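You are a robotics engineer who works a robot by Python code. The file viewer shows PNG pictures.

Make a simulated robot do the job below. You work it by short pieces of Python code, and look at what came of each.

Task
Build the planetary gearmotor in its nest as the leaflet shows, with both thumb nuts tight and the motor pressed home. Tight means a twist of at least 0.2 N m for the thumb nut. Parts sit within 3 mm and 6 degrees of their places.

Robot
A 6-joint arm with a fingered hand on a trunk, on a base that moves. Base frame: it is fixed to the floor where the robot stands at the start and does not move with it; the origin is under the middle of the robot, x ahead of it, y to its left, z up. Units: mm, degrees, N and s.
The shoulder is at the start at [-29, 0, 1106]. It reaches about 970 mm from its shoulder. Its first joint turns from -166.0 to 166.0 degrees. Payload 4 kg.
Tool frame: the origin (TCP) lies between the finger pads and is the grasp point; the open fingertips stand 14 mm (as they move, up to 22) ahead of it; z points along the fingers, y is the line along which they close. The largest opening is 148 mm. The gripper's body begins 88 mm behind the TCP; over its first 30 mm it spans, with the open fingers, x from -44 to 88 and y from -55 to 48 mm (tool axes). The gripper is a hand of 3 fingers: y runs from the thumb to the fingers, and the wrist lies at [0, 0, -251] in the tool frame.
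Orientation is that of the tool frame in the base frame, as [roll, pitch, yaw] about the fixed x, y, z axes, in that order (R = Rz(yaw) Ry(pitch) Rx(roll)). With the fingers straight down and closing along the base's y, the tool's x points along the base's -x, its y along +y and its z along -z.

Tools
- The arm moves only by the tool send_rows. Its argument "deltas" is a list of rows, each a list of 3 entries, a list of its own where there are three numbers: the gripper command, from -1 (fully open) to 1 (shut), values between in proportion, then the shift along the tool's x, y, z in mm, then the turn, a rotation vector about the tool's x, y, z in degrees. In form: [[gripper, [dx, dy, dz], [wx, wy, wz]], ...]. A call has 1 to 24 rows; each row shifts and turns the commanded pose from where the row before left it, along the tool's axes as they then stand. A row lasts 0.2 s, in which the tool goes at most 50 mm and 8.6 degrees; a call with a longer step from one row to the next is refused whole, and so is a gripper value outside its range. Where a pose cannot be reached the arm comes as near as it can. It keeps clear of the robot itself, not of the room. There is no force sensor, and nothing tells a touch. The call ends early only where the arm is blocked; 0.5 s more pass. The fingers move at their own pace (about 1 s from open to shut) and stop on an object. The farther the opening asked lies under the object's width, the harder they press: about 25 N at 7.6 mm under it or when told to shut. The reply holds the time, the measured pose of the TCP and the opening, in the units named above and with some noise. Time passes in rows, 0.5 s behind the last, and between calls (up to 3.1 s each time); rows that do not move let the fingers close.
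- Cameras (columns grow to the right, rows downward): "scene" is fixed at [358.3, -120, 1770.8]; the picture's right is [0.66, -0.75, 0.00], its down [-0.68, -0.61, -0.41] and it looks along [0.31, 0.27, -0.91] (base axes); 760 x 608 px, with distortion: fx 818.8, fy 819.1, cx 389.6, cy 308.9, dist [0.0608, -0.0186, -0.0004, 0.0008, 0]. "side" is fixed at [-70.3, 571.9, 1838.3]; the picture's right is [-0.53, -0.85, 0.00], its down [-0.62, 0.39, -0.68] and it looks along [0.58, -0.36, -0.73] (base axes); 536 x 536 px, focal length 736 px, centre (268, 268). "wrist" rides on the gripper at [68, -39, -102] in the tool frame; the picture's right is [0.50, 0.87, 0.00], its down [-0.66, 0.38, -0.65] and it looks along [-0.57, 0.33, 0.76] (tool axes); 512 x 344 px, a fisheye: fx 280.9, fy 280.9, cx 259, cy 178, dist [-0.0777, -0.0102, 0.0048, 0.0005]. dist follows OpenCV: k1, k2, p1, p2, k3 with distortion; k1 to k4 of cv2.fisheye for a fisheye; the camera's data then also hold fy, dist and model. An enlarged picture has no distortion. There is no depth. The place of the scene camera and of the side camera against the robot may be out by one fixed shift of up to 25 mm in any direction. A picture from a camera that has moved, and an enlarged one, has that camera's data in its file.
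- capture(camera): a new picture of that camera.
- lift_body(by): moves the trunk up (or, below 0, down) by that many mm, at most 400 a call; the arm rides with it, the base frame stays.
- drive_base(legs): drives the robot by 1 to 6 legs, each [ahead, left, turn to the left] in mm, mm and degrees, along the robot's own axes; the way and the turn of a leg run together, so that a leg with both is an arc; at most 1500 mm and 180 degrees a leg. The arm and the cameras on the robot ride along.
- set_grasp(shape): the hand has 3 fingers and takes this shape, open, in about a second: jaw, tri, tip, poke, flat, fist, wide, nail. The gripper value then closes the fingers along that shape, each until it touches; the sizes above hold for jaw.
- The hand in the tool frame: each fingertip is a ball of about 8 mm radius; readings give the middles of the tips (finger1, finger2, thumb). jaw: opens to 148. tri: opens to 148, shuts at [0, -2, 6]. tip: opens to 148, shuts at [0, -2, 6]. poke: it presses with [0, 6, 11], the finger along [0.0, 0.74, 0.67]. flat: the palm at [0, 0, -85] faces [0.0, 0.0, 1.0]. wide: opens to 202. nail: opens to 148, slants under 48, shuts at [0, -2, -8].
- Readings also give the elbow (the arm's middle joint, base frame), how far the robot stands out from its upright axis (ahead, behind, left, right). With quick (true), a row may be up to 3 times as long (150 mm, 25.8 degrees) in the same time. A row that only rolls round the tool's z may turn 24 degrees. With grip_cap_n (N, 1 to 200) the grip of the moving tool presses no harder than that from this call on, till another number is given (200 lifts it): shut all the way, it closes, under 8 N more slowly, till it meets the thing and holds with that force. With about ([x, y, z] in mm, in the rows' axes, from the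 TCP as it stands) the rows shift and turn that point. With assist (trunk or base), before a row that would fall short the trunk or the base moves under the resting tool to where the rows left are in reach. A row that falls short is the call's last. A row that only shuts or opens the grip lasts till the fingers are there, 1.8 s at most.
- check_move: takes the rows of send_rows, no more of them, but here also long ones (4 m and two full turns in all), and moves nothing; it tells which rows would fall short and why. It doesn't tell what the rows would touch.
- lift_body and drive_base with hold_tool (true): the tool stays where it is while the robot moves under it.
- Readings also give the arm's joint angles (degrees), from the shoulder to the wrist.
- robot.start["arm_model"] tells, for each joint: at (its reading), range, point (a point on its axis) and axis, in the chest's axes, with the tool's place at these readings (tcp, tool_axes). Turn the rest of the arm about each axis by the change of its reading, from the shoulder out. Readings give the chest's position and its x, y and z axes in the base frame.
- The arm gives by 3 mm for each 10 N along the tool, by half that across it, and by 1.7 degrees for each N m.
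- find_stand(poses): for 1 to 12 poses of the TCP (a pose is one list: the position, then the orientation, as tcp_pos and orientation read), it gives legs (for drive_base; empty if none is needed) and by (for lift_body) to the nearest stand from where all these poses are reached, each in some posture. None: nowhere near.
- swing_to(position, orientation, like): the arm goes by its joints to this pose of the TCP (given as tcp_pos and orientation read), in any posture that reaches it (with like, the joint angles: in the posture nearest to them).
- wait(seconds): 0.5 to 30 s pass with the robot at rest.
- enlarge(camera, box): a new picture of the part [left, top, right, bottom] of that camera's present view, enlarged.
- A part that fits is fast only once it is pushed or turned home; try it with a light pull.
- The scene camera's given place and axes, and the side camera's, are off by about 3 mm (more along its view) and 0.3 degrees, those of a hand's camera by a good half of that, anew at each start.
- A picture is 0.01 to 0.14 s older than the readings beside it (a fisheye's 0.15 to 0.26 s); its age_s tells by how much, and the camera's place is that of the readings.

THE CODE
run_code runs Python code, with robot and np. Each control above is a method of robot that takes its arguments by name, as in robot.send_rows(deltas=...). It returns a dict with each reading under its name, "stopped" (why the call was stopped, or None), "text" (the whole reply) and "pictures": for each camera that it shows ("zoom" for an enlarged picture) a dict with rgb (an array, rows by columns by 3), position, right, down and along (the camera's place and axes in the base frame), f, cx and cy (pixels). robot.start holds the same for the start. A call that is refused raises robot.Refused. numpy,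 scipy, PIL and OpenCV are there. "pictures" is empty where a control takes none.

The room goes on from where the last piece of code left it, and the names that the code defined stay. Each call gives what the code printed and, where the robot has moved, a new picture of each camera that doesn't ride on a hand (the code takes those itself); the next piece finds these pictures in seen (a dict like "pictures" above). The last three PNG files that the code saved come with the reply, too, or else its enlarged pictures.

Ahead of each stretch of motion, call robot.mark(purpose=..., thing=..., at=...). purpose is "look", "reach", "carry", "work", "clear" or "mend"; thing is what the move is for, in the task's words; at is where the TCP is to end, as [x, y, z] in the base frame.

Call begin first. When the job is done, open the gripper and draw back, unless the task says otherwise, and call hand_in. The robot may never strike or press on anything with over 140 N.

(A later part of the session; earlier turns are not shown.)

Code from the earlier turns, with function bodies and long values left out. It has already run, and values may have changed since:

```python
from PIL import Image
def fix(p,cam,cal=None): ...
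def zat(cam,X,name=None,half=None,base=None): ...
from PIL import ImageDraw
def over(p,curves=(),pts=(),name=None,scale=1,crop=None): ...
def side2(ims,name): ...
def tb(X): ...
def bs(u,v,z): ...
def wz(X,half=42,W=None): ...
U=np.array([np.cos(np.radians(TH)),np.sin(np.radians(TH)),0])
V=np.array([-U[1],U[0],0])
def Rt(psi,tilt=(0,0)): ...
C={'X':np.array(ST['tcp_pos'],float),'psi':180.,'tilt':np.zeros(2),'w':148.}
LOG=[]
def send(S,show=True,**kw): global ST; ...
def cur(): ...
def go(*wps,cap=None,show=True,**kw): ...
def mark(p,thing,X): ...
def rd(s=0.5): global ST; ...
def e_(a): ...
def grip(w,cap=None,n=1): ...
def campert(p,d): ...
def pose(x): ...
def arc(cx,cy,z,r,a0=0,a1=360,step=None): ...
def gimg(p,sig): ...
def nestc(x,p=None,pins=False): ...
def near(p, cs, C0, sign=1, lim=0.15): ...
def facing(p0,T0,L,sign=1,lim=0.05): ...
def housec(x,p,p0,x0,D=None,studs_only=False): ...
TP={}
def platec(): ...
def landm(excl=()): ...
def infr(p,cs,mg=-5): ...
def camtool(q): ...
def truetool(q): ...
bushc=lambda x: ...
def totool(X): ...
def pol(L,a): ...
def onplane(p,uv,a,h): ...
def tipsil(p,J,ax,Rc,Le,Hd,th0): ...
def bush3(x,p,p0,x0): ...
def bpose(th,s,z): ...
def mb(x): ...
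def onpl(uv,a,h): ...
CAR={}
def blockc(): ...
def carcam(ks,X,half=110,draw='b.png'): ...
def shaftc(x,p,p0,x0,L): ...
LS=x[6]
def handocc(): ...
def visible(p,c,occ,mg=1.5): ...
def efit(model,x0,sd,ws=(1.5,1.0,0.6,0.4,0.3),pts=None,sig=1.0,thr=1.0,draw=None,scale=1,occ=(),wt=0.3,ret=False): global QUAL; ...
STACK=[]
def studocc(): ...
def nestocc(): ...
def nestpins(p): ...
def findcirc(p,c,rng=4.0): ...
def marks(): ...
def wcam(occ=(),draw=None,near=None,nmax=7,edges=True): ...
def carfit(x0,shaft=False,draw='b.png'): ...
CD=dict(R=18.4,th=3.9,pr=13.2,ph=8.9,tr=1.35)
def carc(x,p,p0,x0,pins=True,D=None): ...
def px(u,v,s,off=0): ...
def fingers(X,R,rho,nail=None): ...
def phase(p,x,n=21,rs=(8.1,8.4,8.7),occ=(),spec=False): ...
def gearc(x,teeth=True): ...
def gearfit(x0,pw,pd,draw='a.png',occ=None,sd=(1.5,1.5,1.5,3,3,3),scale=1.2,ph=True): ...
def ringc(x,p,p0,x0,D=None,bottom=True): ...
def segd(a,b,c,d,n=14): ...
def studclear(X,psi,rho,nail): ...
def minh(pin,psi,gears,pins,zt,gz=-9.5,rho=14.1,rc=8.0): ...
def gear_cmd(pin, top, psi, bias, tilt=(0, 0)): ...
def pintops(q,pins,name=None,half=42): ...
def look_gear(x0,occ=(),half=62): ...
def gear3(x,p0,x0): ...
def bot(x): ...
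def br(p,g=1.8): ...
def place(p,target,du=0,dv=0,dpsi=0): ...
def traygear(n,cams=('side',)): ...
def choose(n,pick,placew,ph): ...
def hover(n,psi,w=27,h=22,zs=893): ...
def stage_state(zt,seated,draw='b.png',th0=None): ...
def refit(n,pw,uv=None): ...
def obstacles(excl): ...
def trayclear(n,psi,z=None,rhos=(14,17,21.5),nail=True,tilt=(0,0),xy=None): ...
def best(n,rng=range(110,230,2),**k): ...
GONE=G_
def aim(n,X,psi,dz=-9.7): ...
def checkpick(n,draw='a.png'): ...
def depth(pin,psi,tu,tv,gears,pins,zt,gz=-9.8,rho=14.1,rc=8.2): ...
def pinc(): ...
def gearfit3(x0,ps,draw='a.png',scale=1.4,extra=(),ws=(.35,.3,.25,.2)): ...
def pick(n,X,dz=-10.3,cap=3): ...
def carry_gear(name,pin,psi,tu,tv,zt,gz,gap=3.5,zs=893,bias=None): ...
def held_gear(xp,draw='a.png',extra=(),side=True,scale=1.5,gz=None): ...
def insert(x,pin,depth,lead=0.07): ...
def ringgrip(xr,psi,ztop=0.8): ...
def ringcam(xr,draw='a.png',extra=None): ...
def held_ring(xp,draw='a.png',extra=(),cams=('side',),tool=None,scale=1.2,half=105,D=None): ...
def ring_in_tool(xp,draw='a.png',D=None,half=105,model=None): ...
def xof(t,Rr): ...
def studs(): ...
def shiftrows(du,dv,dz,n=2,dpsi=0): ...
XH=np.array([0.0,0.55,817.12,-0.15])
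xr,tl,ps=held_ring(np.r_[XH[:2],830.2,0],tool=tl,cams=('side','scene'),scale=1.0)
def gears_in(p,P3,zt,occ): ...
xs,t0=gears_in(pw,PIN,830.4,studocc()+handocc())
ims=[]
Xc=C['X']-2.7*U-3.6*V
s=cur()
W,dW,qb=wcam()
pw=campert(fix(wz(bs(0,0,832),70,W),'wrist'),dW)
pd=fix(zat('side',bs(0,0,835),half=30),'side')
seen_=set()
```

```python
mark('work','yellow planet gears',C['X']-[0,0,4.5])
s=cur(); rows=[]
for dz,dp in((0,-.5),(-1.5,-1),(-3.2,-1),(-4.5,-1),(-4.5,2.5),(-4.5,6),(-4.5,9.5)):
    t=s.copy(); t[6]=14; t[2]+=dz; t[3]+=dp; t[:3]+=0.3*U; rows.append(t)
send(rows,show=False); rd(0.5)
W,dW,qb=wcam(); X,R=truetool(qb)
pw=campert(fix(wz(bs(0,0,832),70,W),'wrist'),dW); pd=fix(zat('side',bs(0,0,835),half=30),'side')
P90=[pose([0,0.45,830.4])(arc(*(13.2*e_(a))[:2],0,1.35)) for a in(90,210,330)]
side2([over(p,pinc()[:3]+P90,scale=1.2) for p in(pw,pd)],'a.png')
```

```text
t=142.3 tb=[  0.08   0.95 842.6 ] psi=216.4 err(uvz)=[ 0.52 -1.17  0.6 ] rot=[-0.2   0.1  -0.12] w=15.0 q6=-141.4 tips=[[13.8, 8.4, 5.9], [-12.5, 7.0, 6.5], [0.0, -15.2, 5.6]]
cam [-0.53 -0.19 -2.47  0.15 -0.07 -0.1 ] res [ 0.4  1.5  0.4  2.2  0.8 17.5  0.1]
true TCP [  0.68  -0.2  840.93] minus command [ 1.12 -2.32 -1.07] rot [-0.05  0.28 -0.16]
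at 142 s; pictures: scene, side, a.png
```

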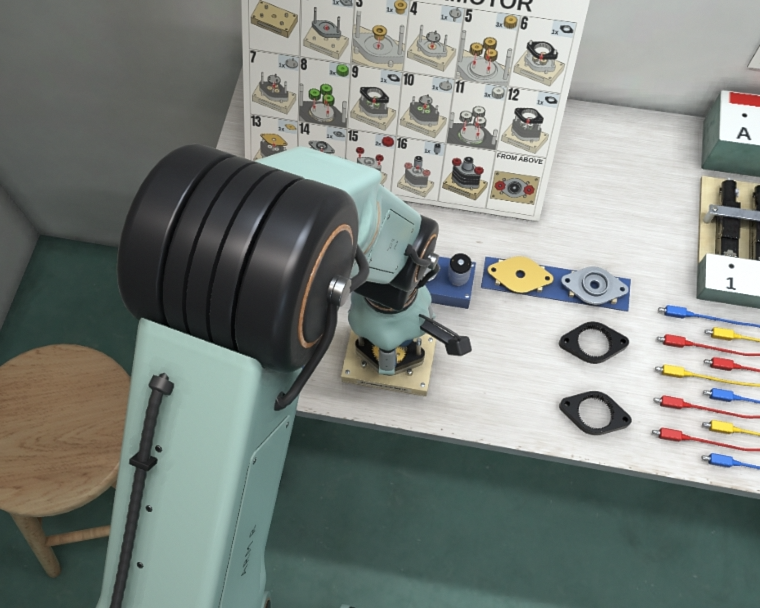

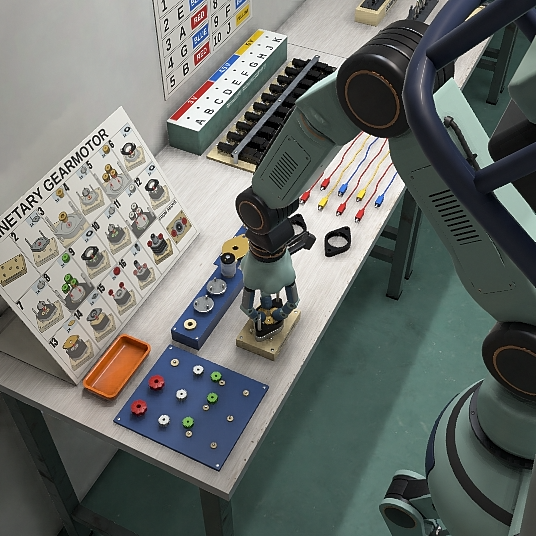

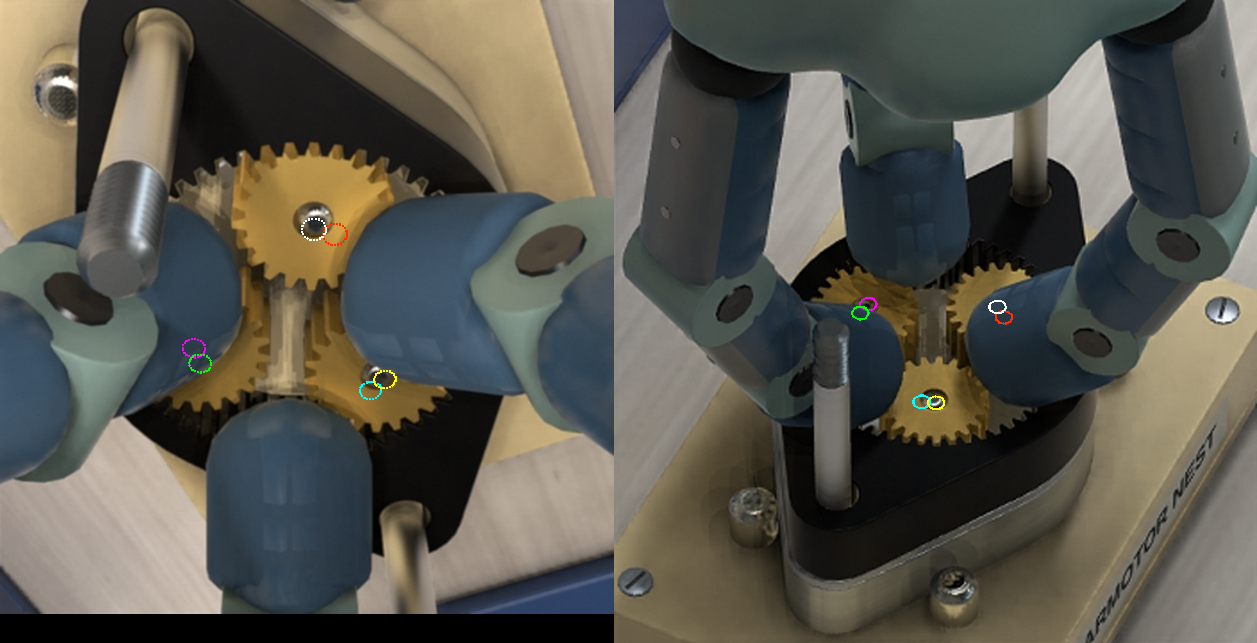

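```python
print(CD, CAR, LS)
Xc=bs(CAR['c2'][0],CAR['c2'][1],CAR['c2'][2]+2.3)
mark('reach','planet carrier',Xc)
go({'dz':5,'v':6,'r':1},{'dz':10,'psi':211,'v':14,'r':3},{'z':897,'v':28,'r':8},{'X':np.r_[Xc[:2]+2*V[:2],893],'psi':243,'w':50,'v':32,'r':35},{'X':Xc+2*V+[0,0,24],'v':16,'psi':244},show=False); rd(0.5)
W,dW,qb=wcam(); X,R=truetool(qb)
pw=campert(fix(wz(bs(*CAR['c2'][:3]),70,W),'wrist'),dW); pd=fix(zat('side',bs(*CAR['c2'][:3]),half=30),'side')
side2([over(p,carc(CAR['c2'],p,p,CAR['c2']),scale=1.2) for p in(pw,pd)],'a.png')
pd=fix(zat('side',bs(0,0,828),half=24),'side'); xs,t0=gears_in(pd,[np.r_[13.2*e_(a)[:2],0] for a in(89,209,329)],830.4,studocc()); over(pd,sum([gearc(x_) for x_ in xs],[]),name='b.png',scale=1.3);
```

```text
{'R': 18.4, 'th': 4.0, 'pr': 13.25, 'ph': 9.0, 'tr': 1.35} {'c1': array([-72.29, 120.44, 822.21,  90.06]), 'c2': array([-24.16, 120.43, 822.14,   5.03]), 'c3': array([ 23.92, 120.41, 822.14,  40.08])} 30.454114367602724
t=145.4 tb=[-26.82 121.32 847.2 ] psi=244.1 err(uvz)=[-2.66 -1.11 -1.24] rot=[-0.13 -0.05  0.08] w=50.2 q6=-161.5 tips=[[28.8, 16.3, 6.2], [-28.4, 17.0, 5.8], [0.2, -32.7, 5.3]]
cam [-0.36 -2.7  -1.45  0.24  0.29 -0.08] res [ 0.2  1.2 44.2  0.8  0.4  0.2  0.5]
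true TCP [-24.19 121.03 845.74] minus command [-0.03 -1.4  -2.7 ] rot [-0.21  0.2   0.02]
[  1.11  13.6  830.45   0.71] [(207, 0.76)]
[-10.9   -5.65 830.45   4.49] [(251, 0.78)]
[ 12.12  -6.34 830.45   2.22] [(251, 0.69)]
centre [0.78 0.54] theta 88.42538780191782 mesh phase 14.945819168414832
at 145 s; pictures: scene, side, a.png, b.png
```

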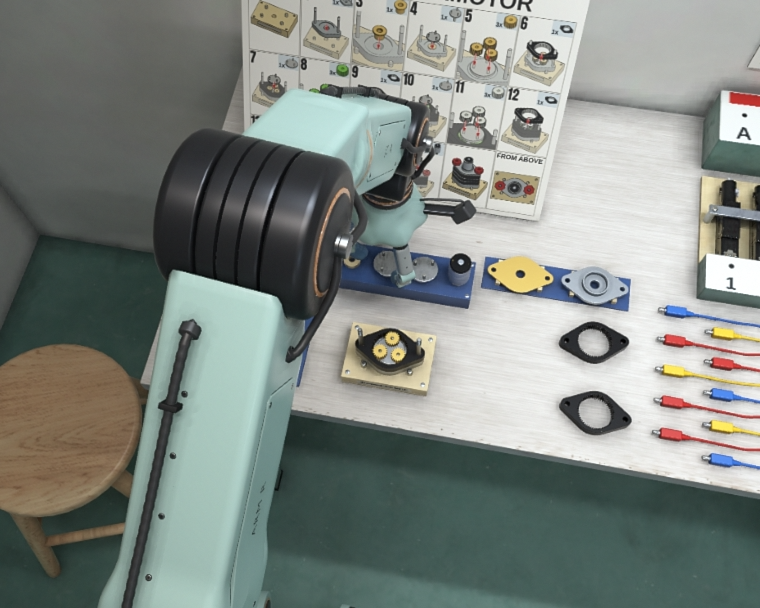

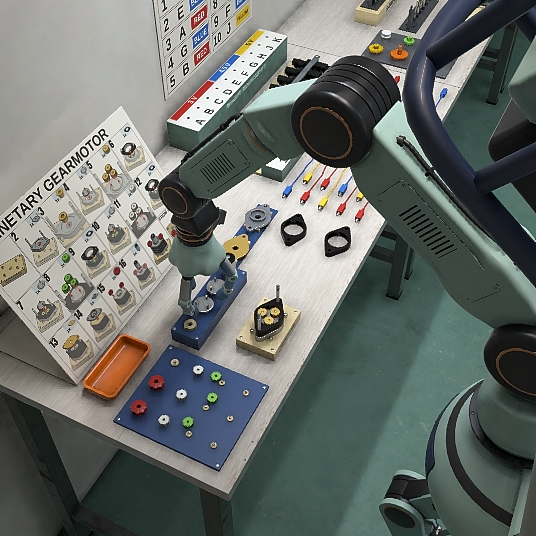

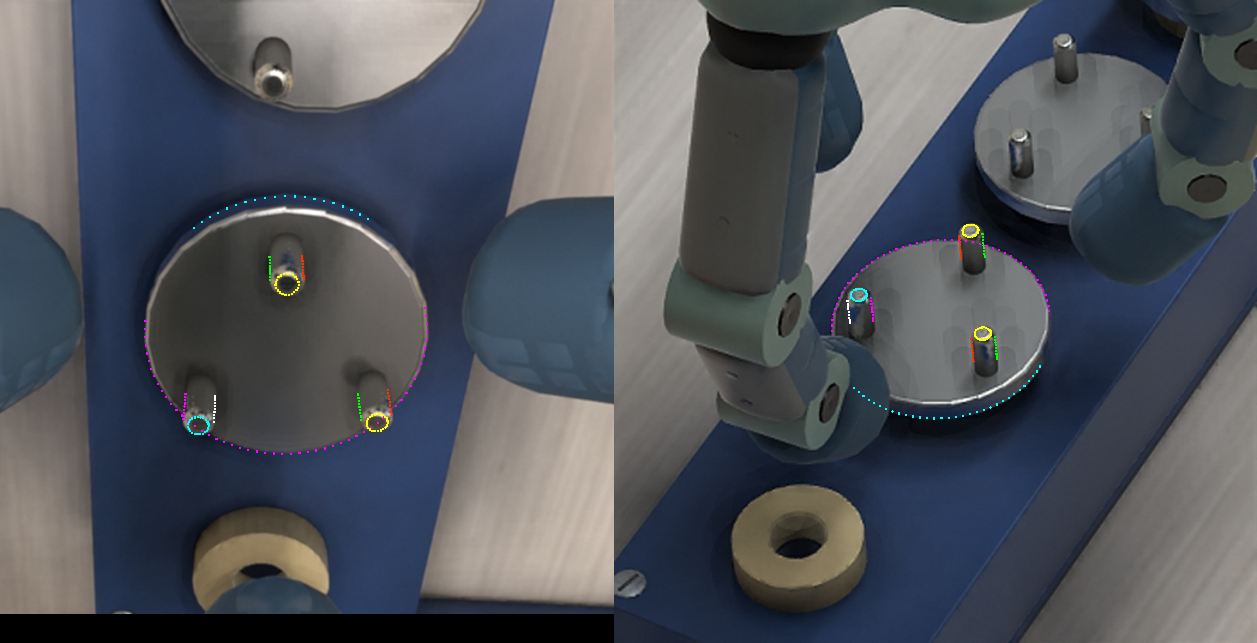

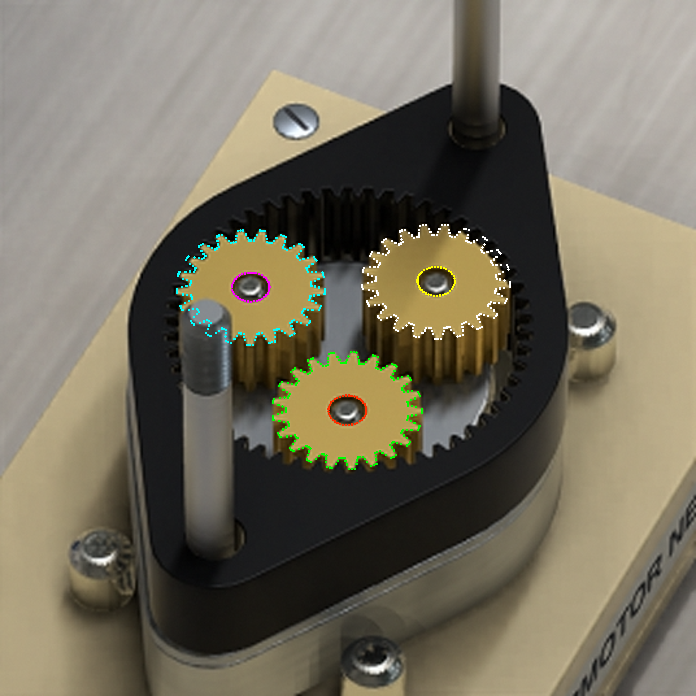

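```python
PIN=np.c_[xs[:,:2],[830.4]*3]; CEN1=xs[:,:2].mean(0)
Xd=bs(*CAR['c2'][:3])-Rt(244)@np.array([0,-0.7,2.3]); Xt=C['X']+(Xd-X); Xt[2]=825.1; Xt-=0.3*V
go({'X':Xt+[0,0,13],'v':7,'r':2},{'X':Xt+[0,0,3],'v':7,'r':1},{'X':Xt,'v':3,'w':44},show=False); rd(0.5)
W,dW,qb=wcam(); X,R=truetool(qb); print(R.T@(bs(*CAR['c2'][:3])-X))
pw=campert(fix(wz(bs(*CAR['c2'][:3]),80,W),'wrist'),dW); pd=fix(zat('side',bs(*CAR['c2'][:3]),half=30),'side')
side2([over(p,carc(CAR['c2'],p,p,CAR['c2']),scale=1.2) for p in(pw,pd)],'a.png')
```

```text
t=147.7 tb=[-25.9  119.95 825.5 ] psi=244.1 err(uvz)=[-1.46 -0.95  0.4 ] rot=[-0.09  0.04  0.08] w=44.4 q6=-161.7 tips=[[25.9, 14.9, 6.2], [-24.2, 15.1, 4.8], [0.0, -29.9, 6.3]]
cam [-0.7  -2.41 -2.72  0.13  0.34 -0.07] res [ 0.2  1.2 33.2  1.1  0.6]
true TCP [-23.57 118.4  823.76] minus command [ 0.86 -2.5  -1.34] rot [-0.35  0.25  0.04]
[-1.41 -1.58  1.61]
at 148 s; pictures: scene, side, a.png
```

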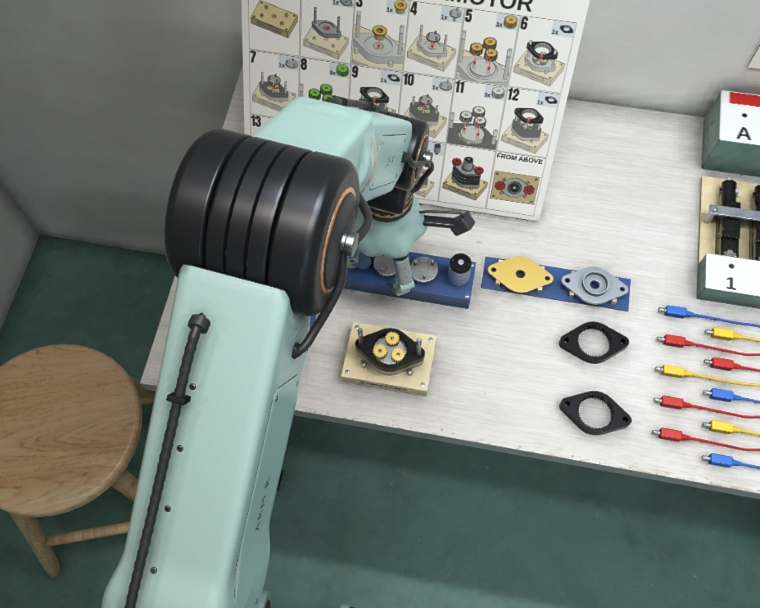

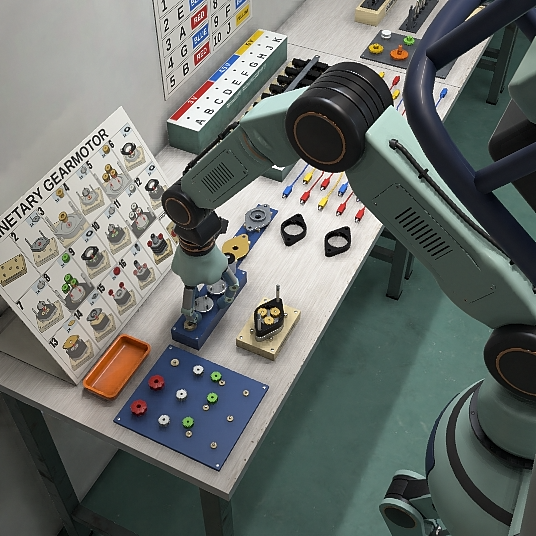

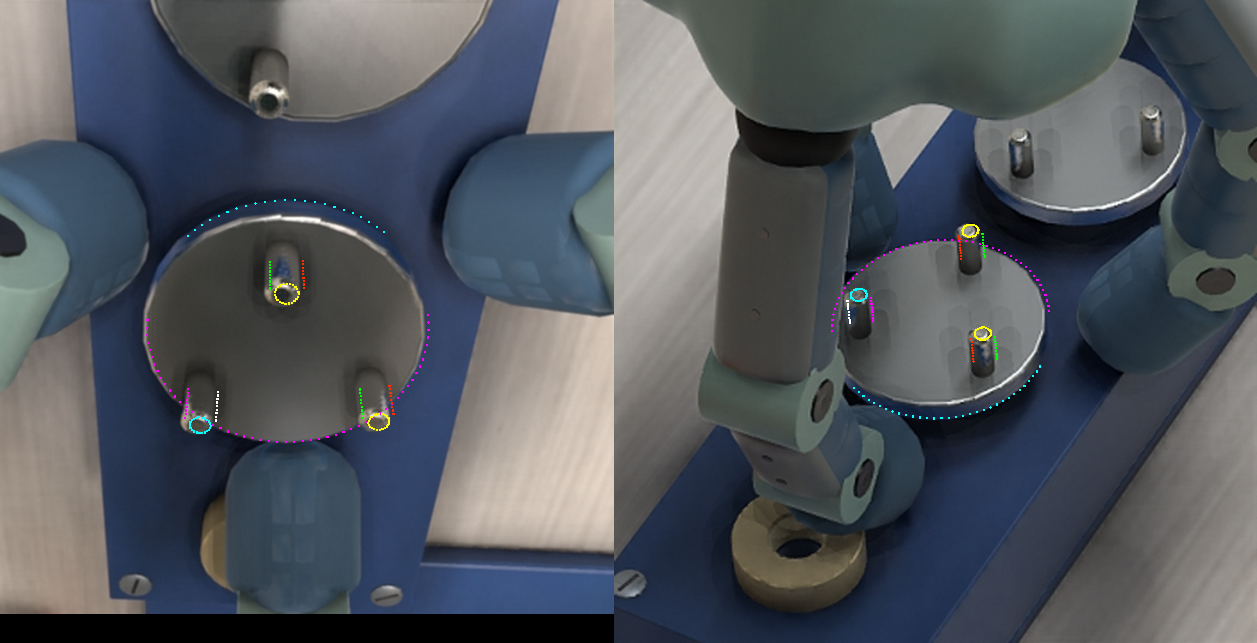

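```python
r1=shiftrows(-0.3,1.5,0.3,1); r1[0][6]=40; send(r1,show=False); grip(0,cap=6)
def held_car(xp,tool=None,draw='a.png',extra=(),cams=('side',),scale=1.2,occ=()):
    W,dW,qb=wcam(occ=[('disc',bs(*xp[:3]),19.)]); X,R=truetool(qb); x0=np.r_[xp,np.zeros(6-len(xp))].astype(float)
    if tool is not None: x0[:3]=tb(X+R@tool)
    pw=campert(fix(wz(bs(*x0[:3]),80,W),'wrist'),dW); ps=[pw]+[fix(zat(c,bs(*x0[:3])-[0,0,5],half=28 if c=='side' else 35),c) for c in cams]
    O=handocc()+(studocc() if np.hypot(*x0[:2])<80 else [])+list(occ)
    x=efit(lambda x:[(p,carc(x,p,p,x0)) for p in ps],x0,[2,2,2,3,2,2],ws=(1.8,1.2,.8,.5,.3),occ=O)
    tl=R.T@(bs(*x[:3])-X); print('carrier',x,QUAL,'in tool',tl)
    side2([over(p,[c[v] for c in carc(x,p,p,x0) for v in[visible(p,c,O,-1)] if v.any()]+list(extra),scale=scale) for p in ps],draw)
    return x,tl,ps
xc,tl,ps=held_car(CAR['c2'])
```

```text
t=149.6 tb=[-25.99 120.94 825.  ] psi=244.1 err(uvz)=[-1.26 -1.46 -0.4 ] rot=[-0.13 -0.05  0.08] w=32.0 q6=-161.5 tips=[[20.7, 12.8, 5.8], [-19.7, 12.0, 5.9], [0.5, -23.9, 6.9]]
cam [ 1.36 -1.33 -2.13  0.15  0.34 -0.17] res [ 0.1  0.6  1.1 38.6  1.4  0.6]
true TCP [-23.9  120.71 823.74] minus command [ 0.83 -1.69 -1.66] rot [-0.37  0.18  0.03]
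carrier [-24.49 121.63 822.09   6.32   0.34  -0.53] [(191, 0.66), (143, 0.8)] in tool [-0.93 -0.58  1.65]
at 150 s; pictures: scene, side, a.png
```

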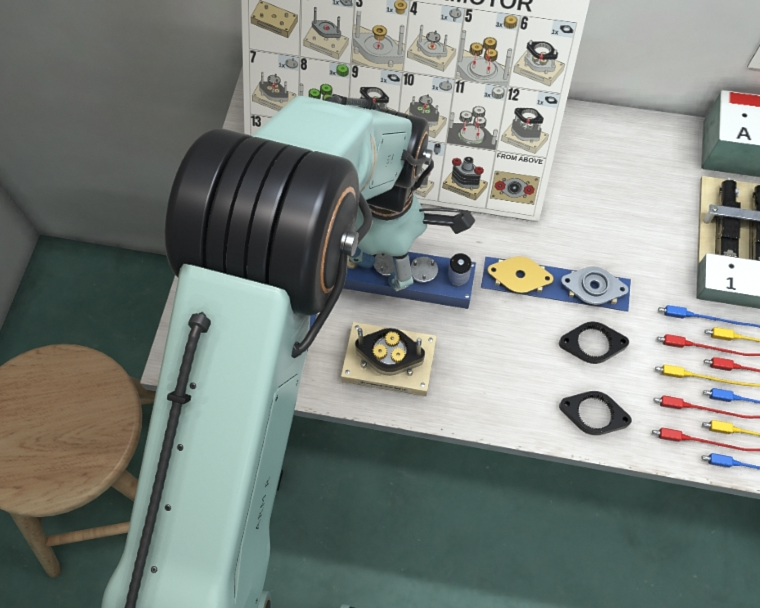

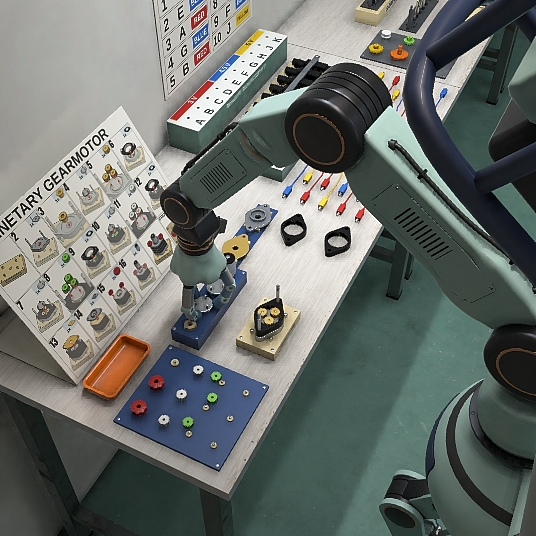

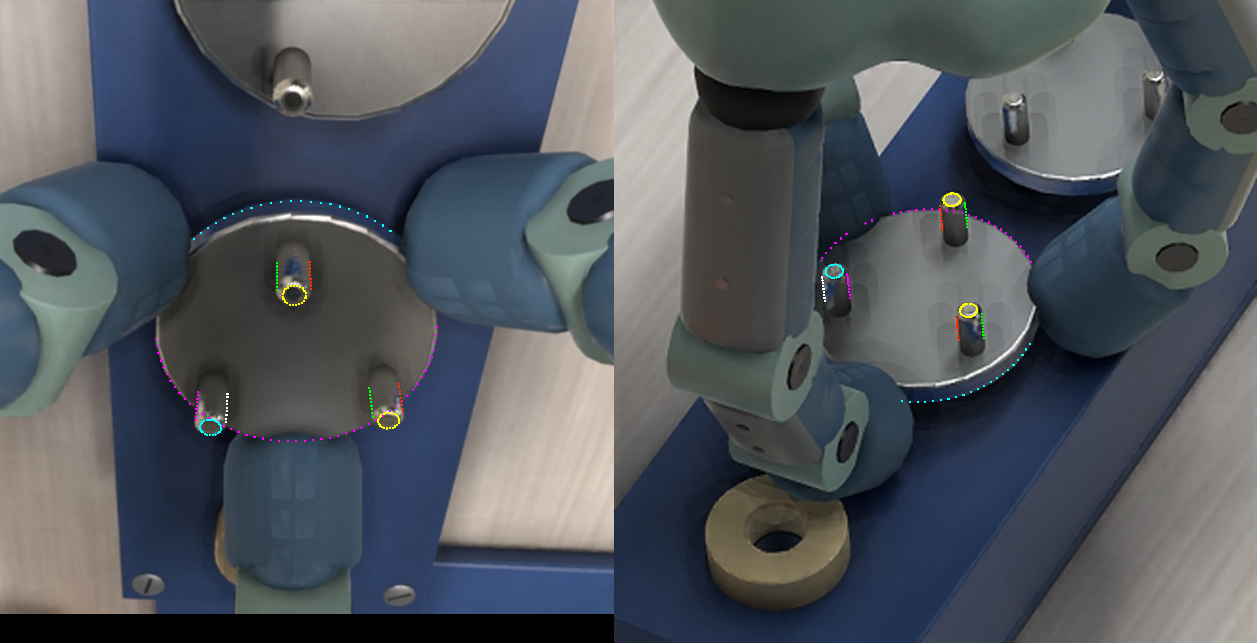

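```python
psn=fix(zat('scene',bs(0,0,828),half=28),'scene'); xs2,t0=gears_in(psn,PIN,830.4,studocc())
CEN1=(xs2[:,:2].mean(0)+xs[:,:2].mean(0))/2; print(CEN1)
psi=208; Rn=Rt(psi); BN=0.3*U-2.4*V+np.array([0,0,-0.7])
tg=bs(*CEN1,830.4+3+13)-Rn@tl-BN
mark('carry','planet carrier',tg-[0,0,12])
go({'dz':13,'v':6,'r':3},{'z':899,'v':30,'r':35},{'X':np.r_[tg[:2],899],'psi':psi,'v':32,'r':8},{'X':tg+[0,0,8],'v':18,'r':2},{'X':tg,'v':6},show=False,cap=8); rd(0.6)
xc,tl,ps=held_car(np.r_[CEN1,846.4,90],tool=tl,extra=[pose([*CEN1,830.4])(arc(0,0,0,4.8))])
```

```text
[  1.25  13.68 830.45   0.76] [(251, 0.73)]
[-10.75  -5.57 830.45   4.4 ] [(251, 0.76)]
[ 12.29  -6.25 830.45   2.09] [(251, 0.72)]
centre [0.93 0.62] theta 88.44120806202295 mesh phase 14.920958759678204
[0.85 0.58]
t=153.3 tb=[  0.95   0.07 849.9 ] psi=208.1 err(uvz)=[ 0.47 -1.81  1.15] rot=[ 0.18 -0.13  0.08] w=32.9 q6=-132.5 tips=[[20.5, 11.3, 6.4], [-20.1, 11.5, 4.7], [0.5, -23.9, 6.9]]
cam [-1.08 -0.67 -1.66  0.01  0.28 -0.12] res [ 0.5  0.7  0.6  0.8  0.6  0.7 34.3]
true TCP [ -0.01  -1.34 848.48] minus command [-0.49 -3.22 -0.27] rot [-0.09 -0.1  -0.06]
carrier [  0.38  -0.44 846.93  90.83   0.41   0.78] [(193, 0.68), (193, 0.6)] in tool [-0.61 -0.77  1.55]
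at 153 s; pictures: scene, side, a.png
```

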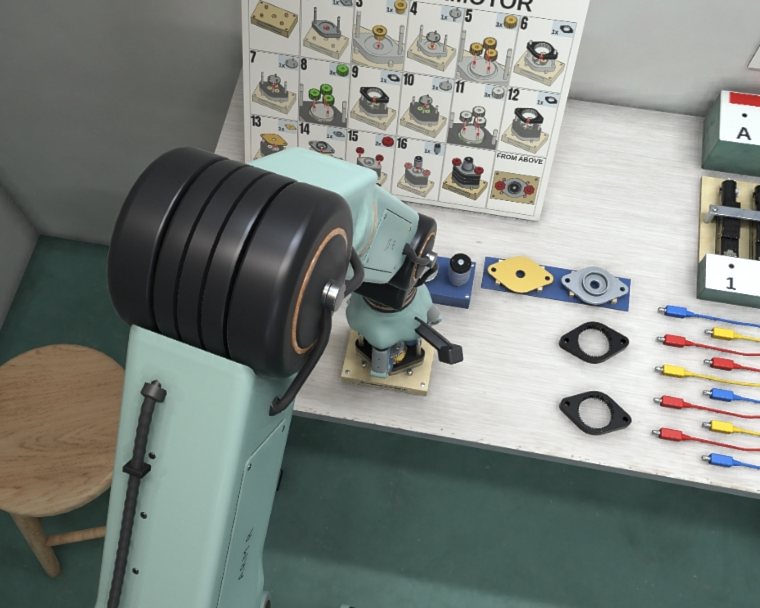

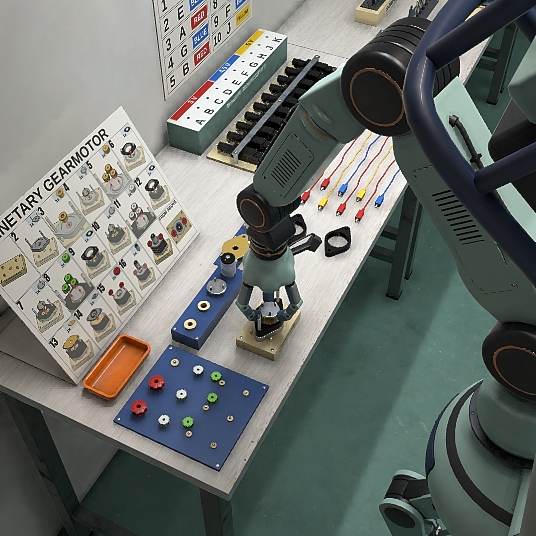

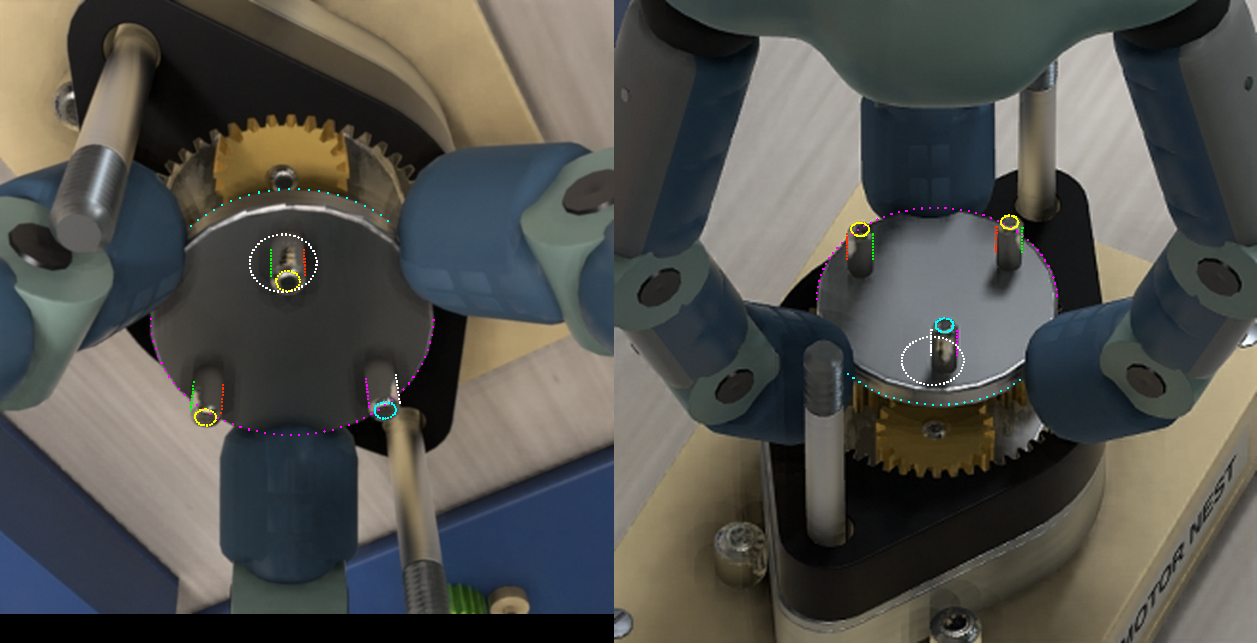

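```python
r1=shiftrows(0.45,0.9,-1.5,1,-0.5); s=r1[0]
send(r1+[s-np.r_[0,0,d,0,0,0,0] for d in(1,2,3.2)],show=False); rd(0.5)
xc,tl,ps=held_car(np.r_[CEN1,842.2,90.3],tool=tl,extra=[pose([*CEN1,830.4])(arc(0,0,0,4.8))])
```

```text
t=154.8 tb=[ -0.26   1.74 843.8 ] psi=207.6 err(uvz)=[-1.19 -1.04 -0.25] rot=[ 0.09 -0.18  0.08] w=32.9 q6=-132.1 tips=[[20.5, 11.3, 6.4], [-20.1, 11.5, 4.7], [0.5, -23.9, 6.9]]
cam [-0.48 -0.24 -0.2   0.06  0.23 -0.1 ] res [ 0.5  0.8  0.8  0.8  0.5  0.6 24.6]
true TCP [  0.81   0.38 843.42] minus command [-0.12 -2.4  -0.63] rot [-0.09 -0.12 -0.06]
carrier [  1.26   1.34 841.94  90.37   0.59   0.66] [(192, 0.62), (188, 0.57)] in tool [-0.65 -0.84  1.48]
at 155 s; pictures: scene, side, a.png
```

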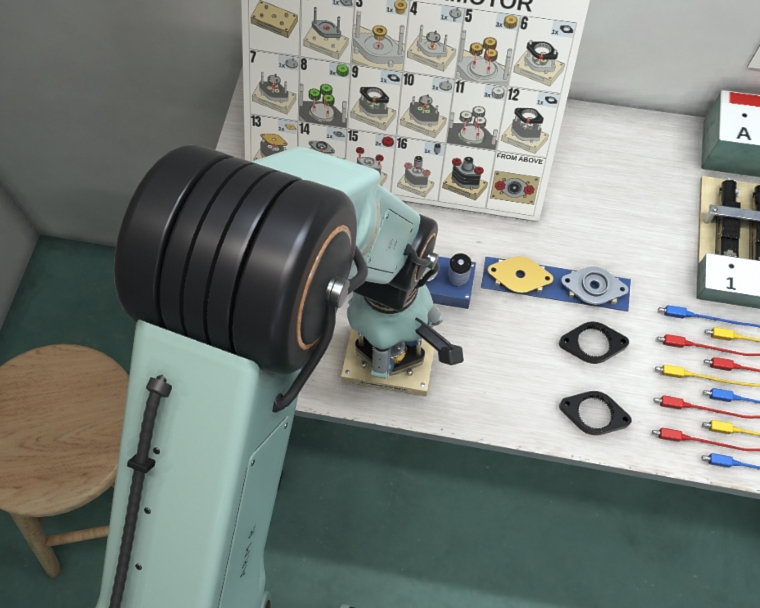

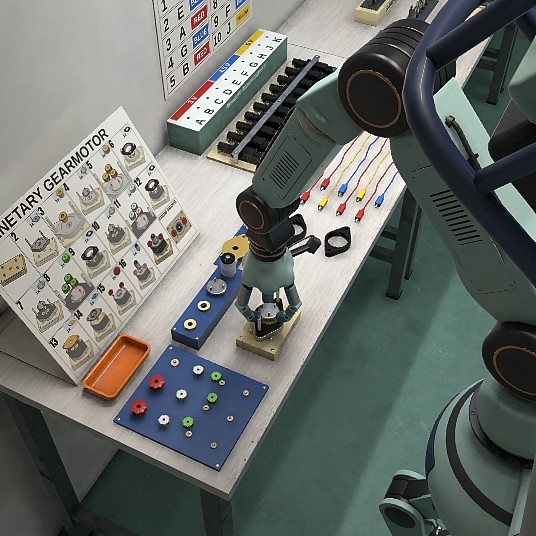

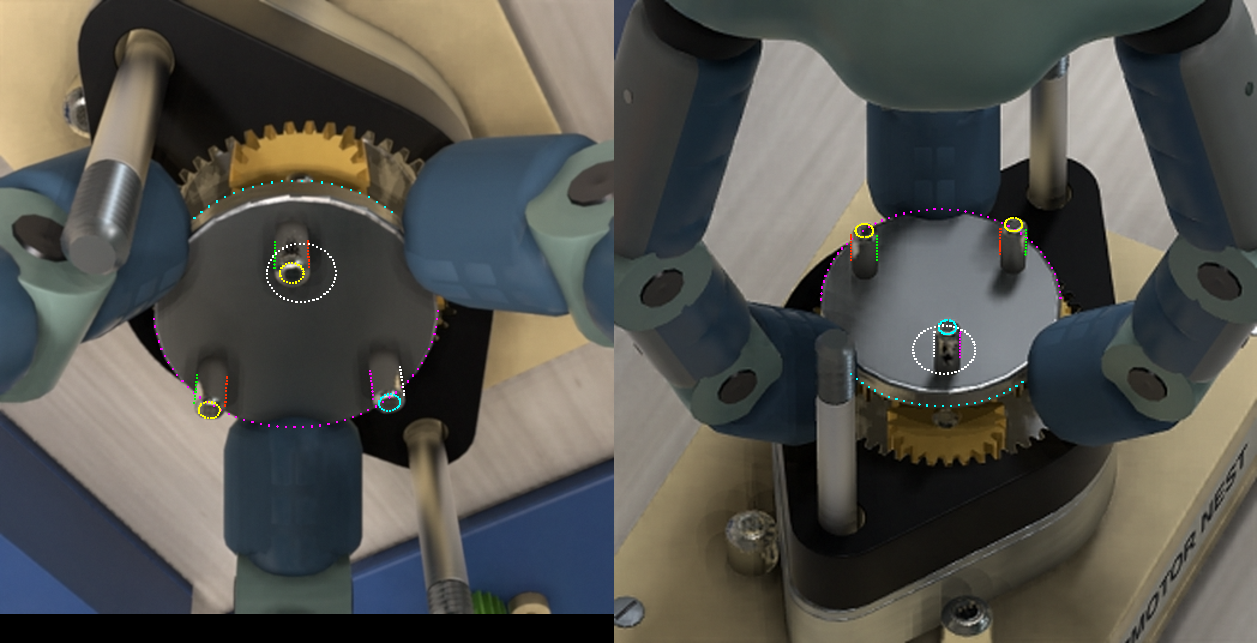

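```python
r1=shiftrows(-0.25,-0.55,-0.6,1); s=r1[0]; send([s,s],show=False)
mark('clear','planet carrier',C['X']+[0,0,60])
rows=[]
for w_,dz in((38,0),(40,0.3),(44,2)):
    t=cur(); t[6]=w_; t[2]+=dz; rows.append(t)
send(rows,show=False); rd(0.5)
xc,tl_,ps=held_car(np.r_[CEN1,834.4,90.3])
```

```text
t=157.7 tb=[ -0.19   1.46 846.1 ] psi=207.6 err(uvz)=[-0.87 -0.77  0.65] rot=[ 0.09 -0.18  0.08] w=45.6 q6=-132.0 tips=[[26.2, 15.2, 6.2], [-26.1, 14.4, 4.7], [0.1, -29.5, 6.3]]
cam [-0.33 -1.91 -0.33  0.02  0.24 -0.15] res [ 0.6  0.9  0.7  1.   0.4  0.6 24.7]
true TCP [  0.45  -0.02 844.37] minus command [-0.23 -2.25 -1.08] rot [-0.13 -0.11 -0.06]
carrier [  0.39   1.49 834.59  88.62   0.39   0.8 ] [(203, 0.7), (197, 0.62)] in tool [-1.39 -0.64  9.78]
at 158 s; pictures: scene, side, a.png
```

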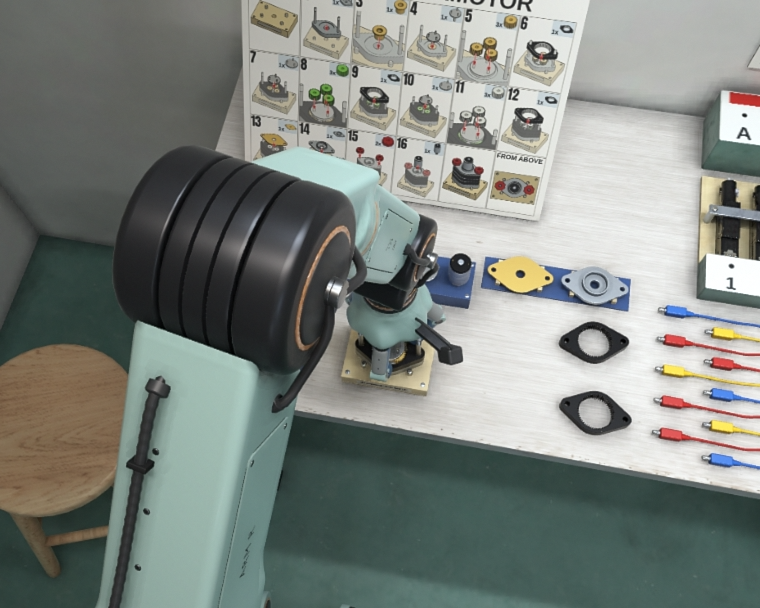

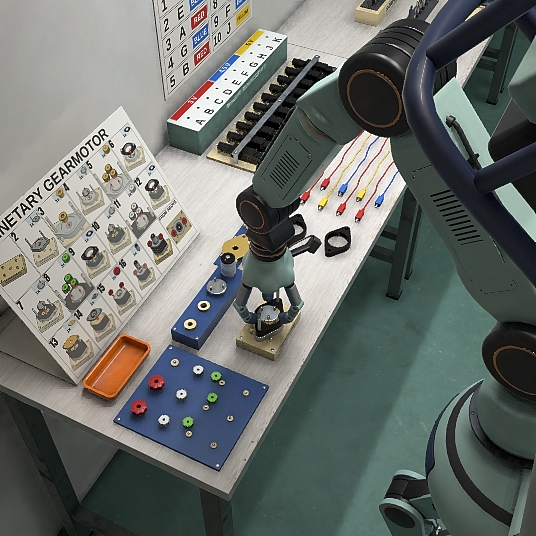

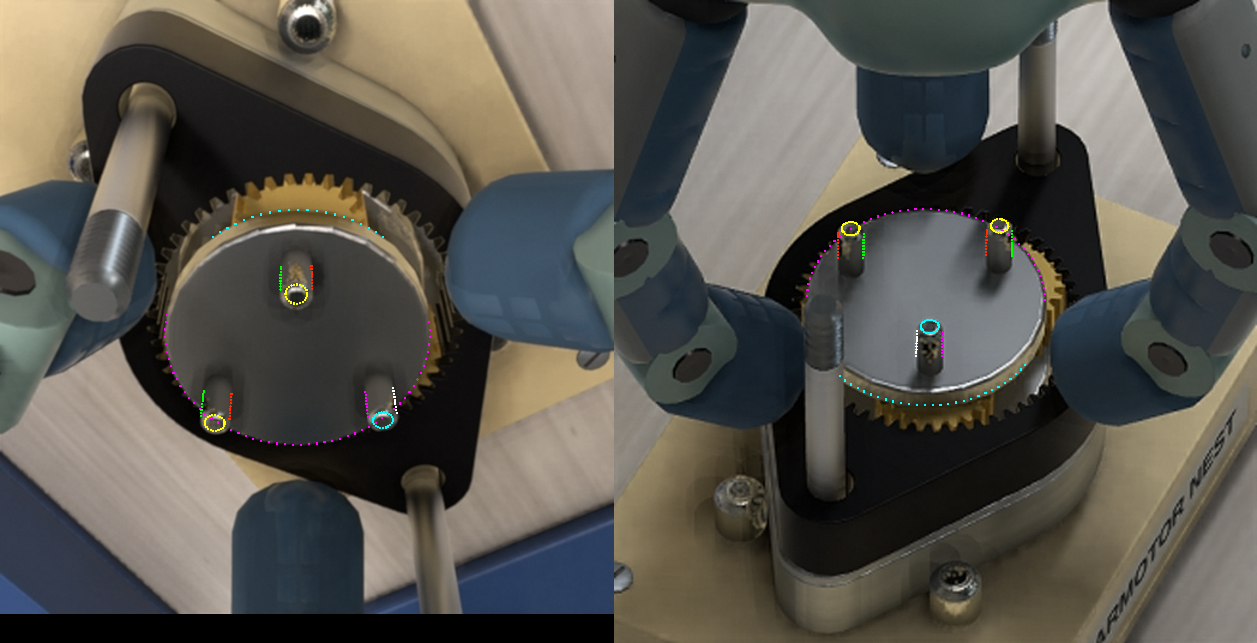

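```python
GONE.add('c2'); XC2=xc.copy()
PIN=np.array([np.r_[xc[:2]+13.25*e_(xc[3]+a)[:2],843.6] for a in(0,120,240)]); print(PIN)
for n in('g1','g2','g3'):
    print(n,[(p,round(trayclear(n,p),1)) for p in range(100,246,8)])
def opts(i,placed,zt,gz=-10.8,leans=(0,5,10)):
    res=[]; out=(PIN[i][:2]-PIN[:,:2].mean(0)); out/=np.linalg.norm(out)
    for psi in range(100,246,6):
        row=[]
        for L in leans:
            tu,tv=-L*out[1],L*out[0]
            row.append(depth(PIN[i],psi,tu,tv,[PIN[k] for k in placed],[PIN[k] for k in range(3) if k!=i and k not in placed],zt,gz))
        if max(r[1] for r in row)>1.5: print('  ',psi,[(float(a),float(b)) for a,b in row])
for i,pl in((1,[]),(2,[1]),(0,[1,2])):
    print('pin',i,pl); opts(i,pl,843.6)
```

```text
[[  0.71  14.74 843.6 ]
 [-11.24  -4.86 843.6 ]
 [ 11.71  -5.41 843.6 ]]
g1 [(100, np.float64(-8.5)), (108, np.float64(-8.5)), (116, np.float64(-4.2)), (124, np.float64(-2.6)), (132, np.float64(-4.2)), (140, np.float64(-5.8)), (148, np.float64(-8.2)), (156, np.float64(-8.2)), (164, np.float64(-8.5)), (172, np.float64(-8.5)), (180, np.float64(-8.5)), (188, np.float64(-8.5)), (196, np.float64(-3.5)), (204, np.float64(-0.7)), (212, np.float64(-6.5)), (220, np.float64(-8.5)), (228, np.float64(-8.5)), (236, np.float64(-4.2)), (244, np.float64(-2.6))]
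g2 [(100, np.float64(-5.1)), (108, np.float64(-7.8)), (116, np.float64(-8.3)), (124, np.float64(-7.4)), (132, np.float64(-4.8)), (140, np.float64(-3.7)), (148, np.float64(-2.0)), (156, np.float64(-2.9)), (164, np.float64(-8.5)), (172, np.float64(-8.5)), (180, np.float64(-8.5)), (188, np.float64(-5.9)), (196, np.float64(-6.9)), (204, np.float64(-7.2)), (212, np.float64(-6.4)), (220, np.float64(-5.1)), (228, np.float64(-7.8)), (236, np.float64(-8.3)), (244, np.float64(-7.4))]
g3 [(100, np.float64(-4.1)), (108, np.float64(-2.6)), (116, np.float64(-1.0)), (124, np.float64(-4.0)), (132, np.float64(-6.8)), (140, np.float64(-7.5)), (148, np.float64(-8.5)), (156, np.float64(-8.5)), (164, np.float64(-8.5)), (172, np.float64(-8.5)), (180, np.float64(-6.9)), (188, np.float64(-8.3)), (196, np.float64(-8.3)), (204, np.float64(-6.8)), (212, np.float64(-4.8)), (220, np.float64(-4.1)), (228, np.float64(-2.6)), (236, np.float64(-1.0)), (244, np.float64(-4.0))]
pin 1 []
   148 [(9.0, 3.1), (9.0, 3.1), (9.0, 3.1)]
   154 [(4.25, 5.0), (8.0, 5.0), (9.0, 5.0)]
   160 [(1.25, 6.9), (3.0, 6.8), (5.0, 6.8)]
   166 [(0.0, 3.2), (1.5, 4.0), (3.25, 5.1)]
pin 2 [1]
   130 [(-1.0, 1.0), (-0.75, 1.9), (0.25, 3.0)]
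   136 [(-1.0, 5.6), (-0.75, 6.4), (0.25, 7.5)]
   142 [(-1.0, 6.3), (-0.5, 6.3), (0.25, 6.3)]
   148 [(-1.0, 4.5), (-0.25, 4.5), (0.75, 4.5)]
   154 [(-0.25, 2.5), (0.75, 2.6), (2.0, 2.6)]
pin 0 [1, 2]
   100 [(-1.0, 12.4), (-0.25, 13.1), (1.0, 13.6)]
   106 [(-1.0, 9.2), (-0.5, 9.9), (0.75, 10.6)]
   112 [(-1.0, 5.7), (-0.5, 6.5), (0.75, 7.2)]
   118 [(-1.0, 2.0), (-0.5, 2.8), (0.75, 3.7)]
   184 [(-1.0, 3.3), (-0.5, 4.1), (0.75, 4.9)]
   190 [(-1.0, 6.8), (-0.5, 7.5), (0.75, 8.2)]
   196 [(-1.0, 10.1), (-0.25, 10.7), (1.0, 11.3)]
   202 [(-1.0, 13.1), (-0.25, 13.6), (1.25, 14.1)]
   208 [(-1.0, 15.8), (0.25, 16.3), (1.75, 16.7)]
   214 [(-1.0, 15.4), (0.0, 15.9), (1.25, 16.4)]
   220 [(-1.0, 12.4), (-0.25, 13.1), (1.0, 13.6)]
   226 [(-1.0, 9.2), (-0.5, 9.9), (0.75, 10.6)]
   232 [(-1.0, 5.7), (-0.5, 6.5), (0.75, 7.2)]
   238 [(-1.0, 2.0), (-0.5, 2.8), (0.75, 3.7)]
at 158 s; pictures: none, as the robot has not moved
```

```python
print({k:np.round(v,1).tolist() for k,v in TP.items()})
def layout(items,name='a.png',S=6,box=(-290,-30,-95,135)):
    im=Image.new('RGB',(int((box[2]-box[0])*S),int((box[3]-box[1])*S)),'white'); d=ImageDraw.Draw(im)
    f=lambda u,v:((u-box[0])*S,(box[3]-v)*S)
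    def circ(u,v,r,**k): x,y=f(u,v); d.ellipse([x-r*S,y-r*S,x+r*S,y+r*S],**k)
    for o in obstacles(None): circ(o[0],o[1],o[2],outline='black',width=2); d.text(f(o[0],o[1]-o[2]+2),'%.0f'%o[3],fill='blue')
    for (n,psi,rho,nail),col in zip(items,['red','green','orange','purple','cyan','magenta']):
        for a,b,r in fingers(bs(*TP[n][:2],786),Rt(psi),rho,nail)[::3]:
            for p in tb(np.linspace(a+(a-b)/np.linalg.norm(a-b)*1.8,b,5)): circ(p[0],p[1],8.5,outline=col)
    im.save(name)
for n in('g1','g2','g3'):
    for rh in((14,17,19),(14,16)):
        c=[(round(trayclear(n,p,rhos=rh),1),p) for p in range(100,221,1)]; print(n,rh,sorted(c)[::-1][:4])
    c=[(round(trayclear(n,p,rhos=(14,17,20),nail=False,z=800.2),1),p) for p in range(100,221,1)]; print(n,'tip',sorted(c)[::-1][:4])
layout([('g1',202,19,True),('g2',152,19,True),('g3',118,19,True)])
```

```text
{'nut1': [-250.3, 113.5, 806.6], 'nut2': [-195.8, 113.9, 806.6], 'bush': [-156.3, 102.0, 801.3], 'w1': [-250.5, 65.5, 800.5], 'w2': [-195.6, 65.4, 800.3], 'w3': [-140.5, 65.3, 800.3], 'g1': [-234.4, 30.1, 796.4], 'g2': [-176.2, 17.7, 796.3], 'g3': [-135.7, 33.4, 796.3], 'y1': [-251.3, -13.9, 797.9], 'y2': [-203.6, 1.4, 796.7], 'y3': [-159.9, -16.1, 796.7], 'p_b': [-140.3, 113.2, 795.0], 'p_g1': [-250.8, 19.3, 794.5], 'p_g2': [-195.6, 19.2, 794.3], 'p_g3': [-140.4, 19.1, 794.5], 'p_y1': [-250.3, -27.3, 795.3], 'p_y2': [-195.7, -26.8, 794.3], 'p_y3': [-140.3, -26.6, 794.3]}
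g1 (14, 17, 19) [(np.float64(0.8), 203), (np.float64(0.2), 202), (np.float64(0.1), 204), (np.float64(-0.4), 201)]
g1 (14, 16) [(np.float64(1.3), 204), (np.float64(0.8), 203), (np.float64(0.7), 205), (np.float64(0.2), 202)]
g1 tip [(np.float64(4.9), 213), (np.float64(4.8), 214), (np.float64(4.7), 212), (np.float64(4.6), 215)]
g2 (14, 17, 19) [(np.float64(-0.7), 154), (np.float64(-0.8), 153), (np.float64(-1.1), 152), (np.float64(-1.3), 151)]
g2 (14, 16) [(np.float64(-0.3), 155), (np.float64(-0.6), 154), (np.float64(-0.7), 156), (np.float64(-0.8), 153)]
g2 tip [(np.float64(3.2), 170), (np.float64(3.2), 169), (np.float64(3.1), 171), (np.float64(3.1), 168)]
g3 (14, 17, 19) [(np.float64(-0.5), 118), (np.float64(-0.7), 117), (np.float64(-0.8), 119), (np.float64(-1.0), 116)]
g3 (14, 16) [(np.float64(-0.5), 119), (np.float64(-0.5), 118), (np.float64(-0.7), 117), (np.float64(-1.0), 120)]
g3 tip [(np.float64(0.7), 123), (np.float64(0.6), 124), (np.float64(0.5), 122), (np.float64(0.3), 121)]
at 158 s; pictures: a.png
```

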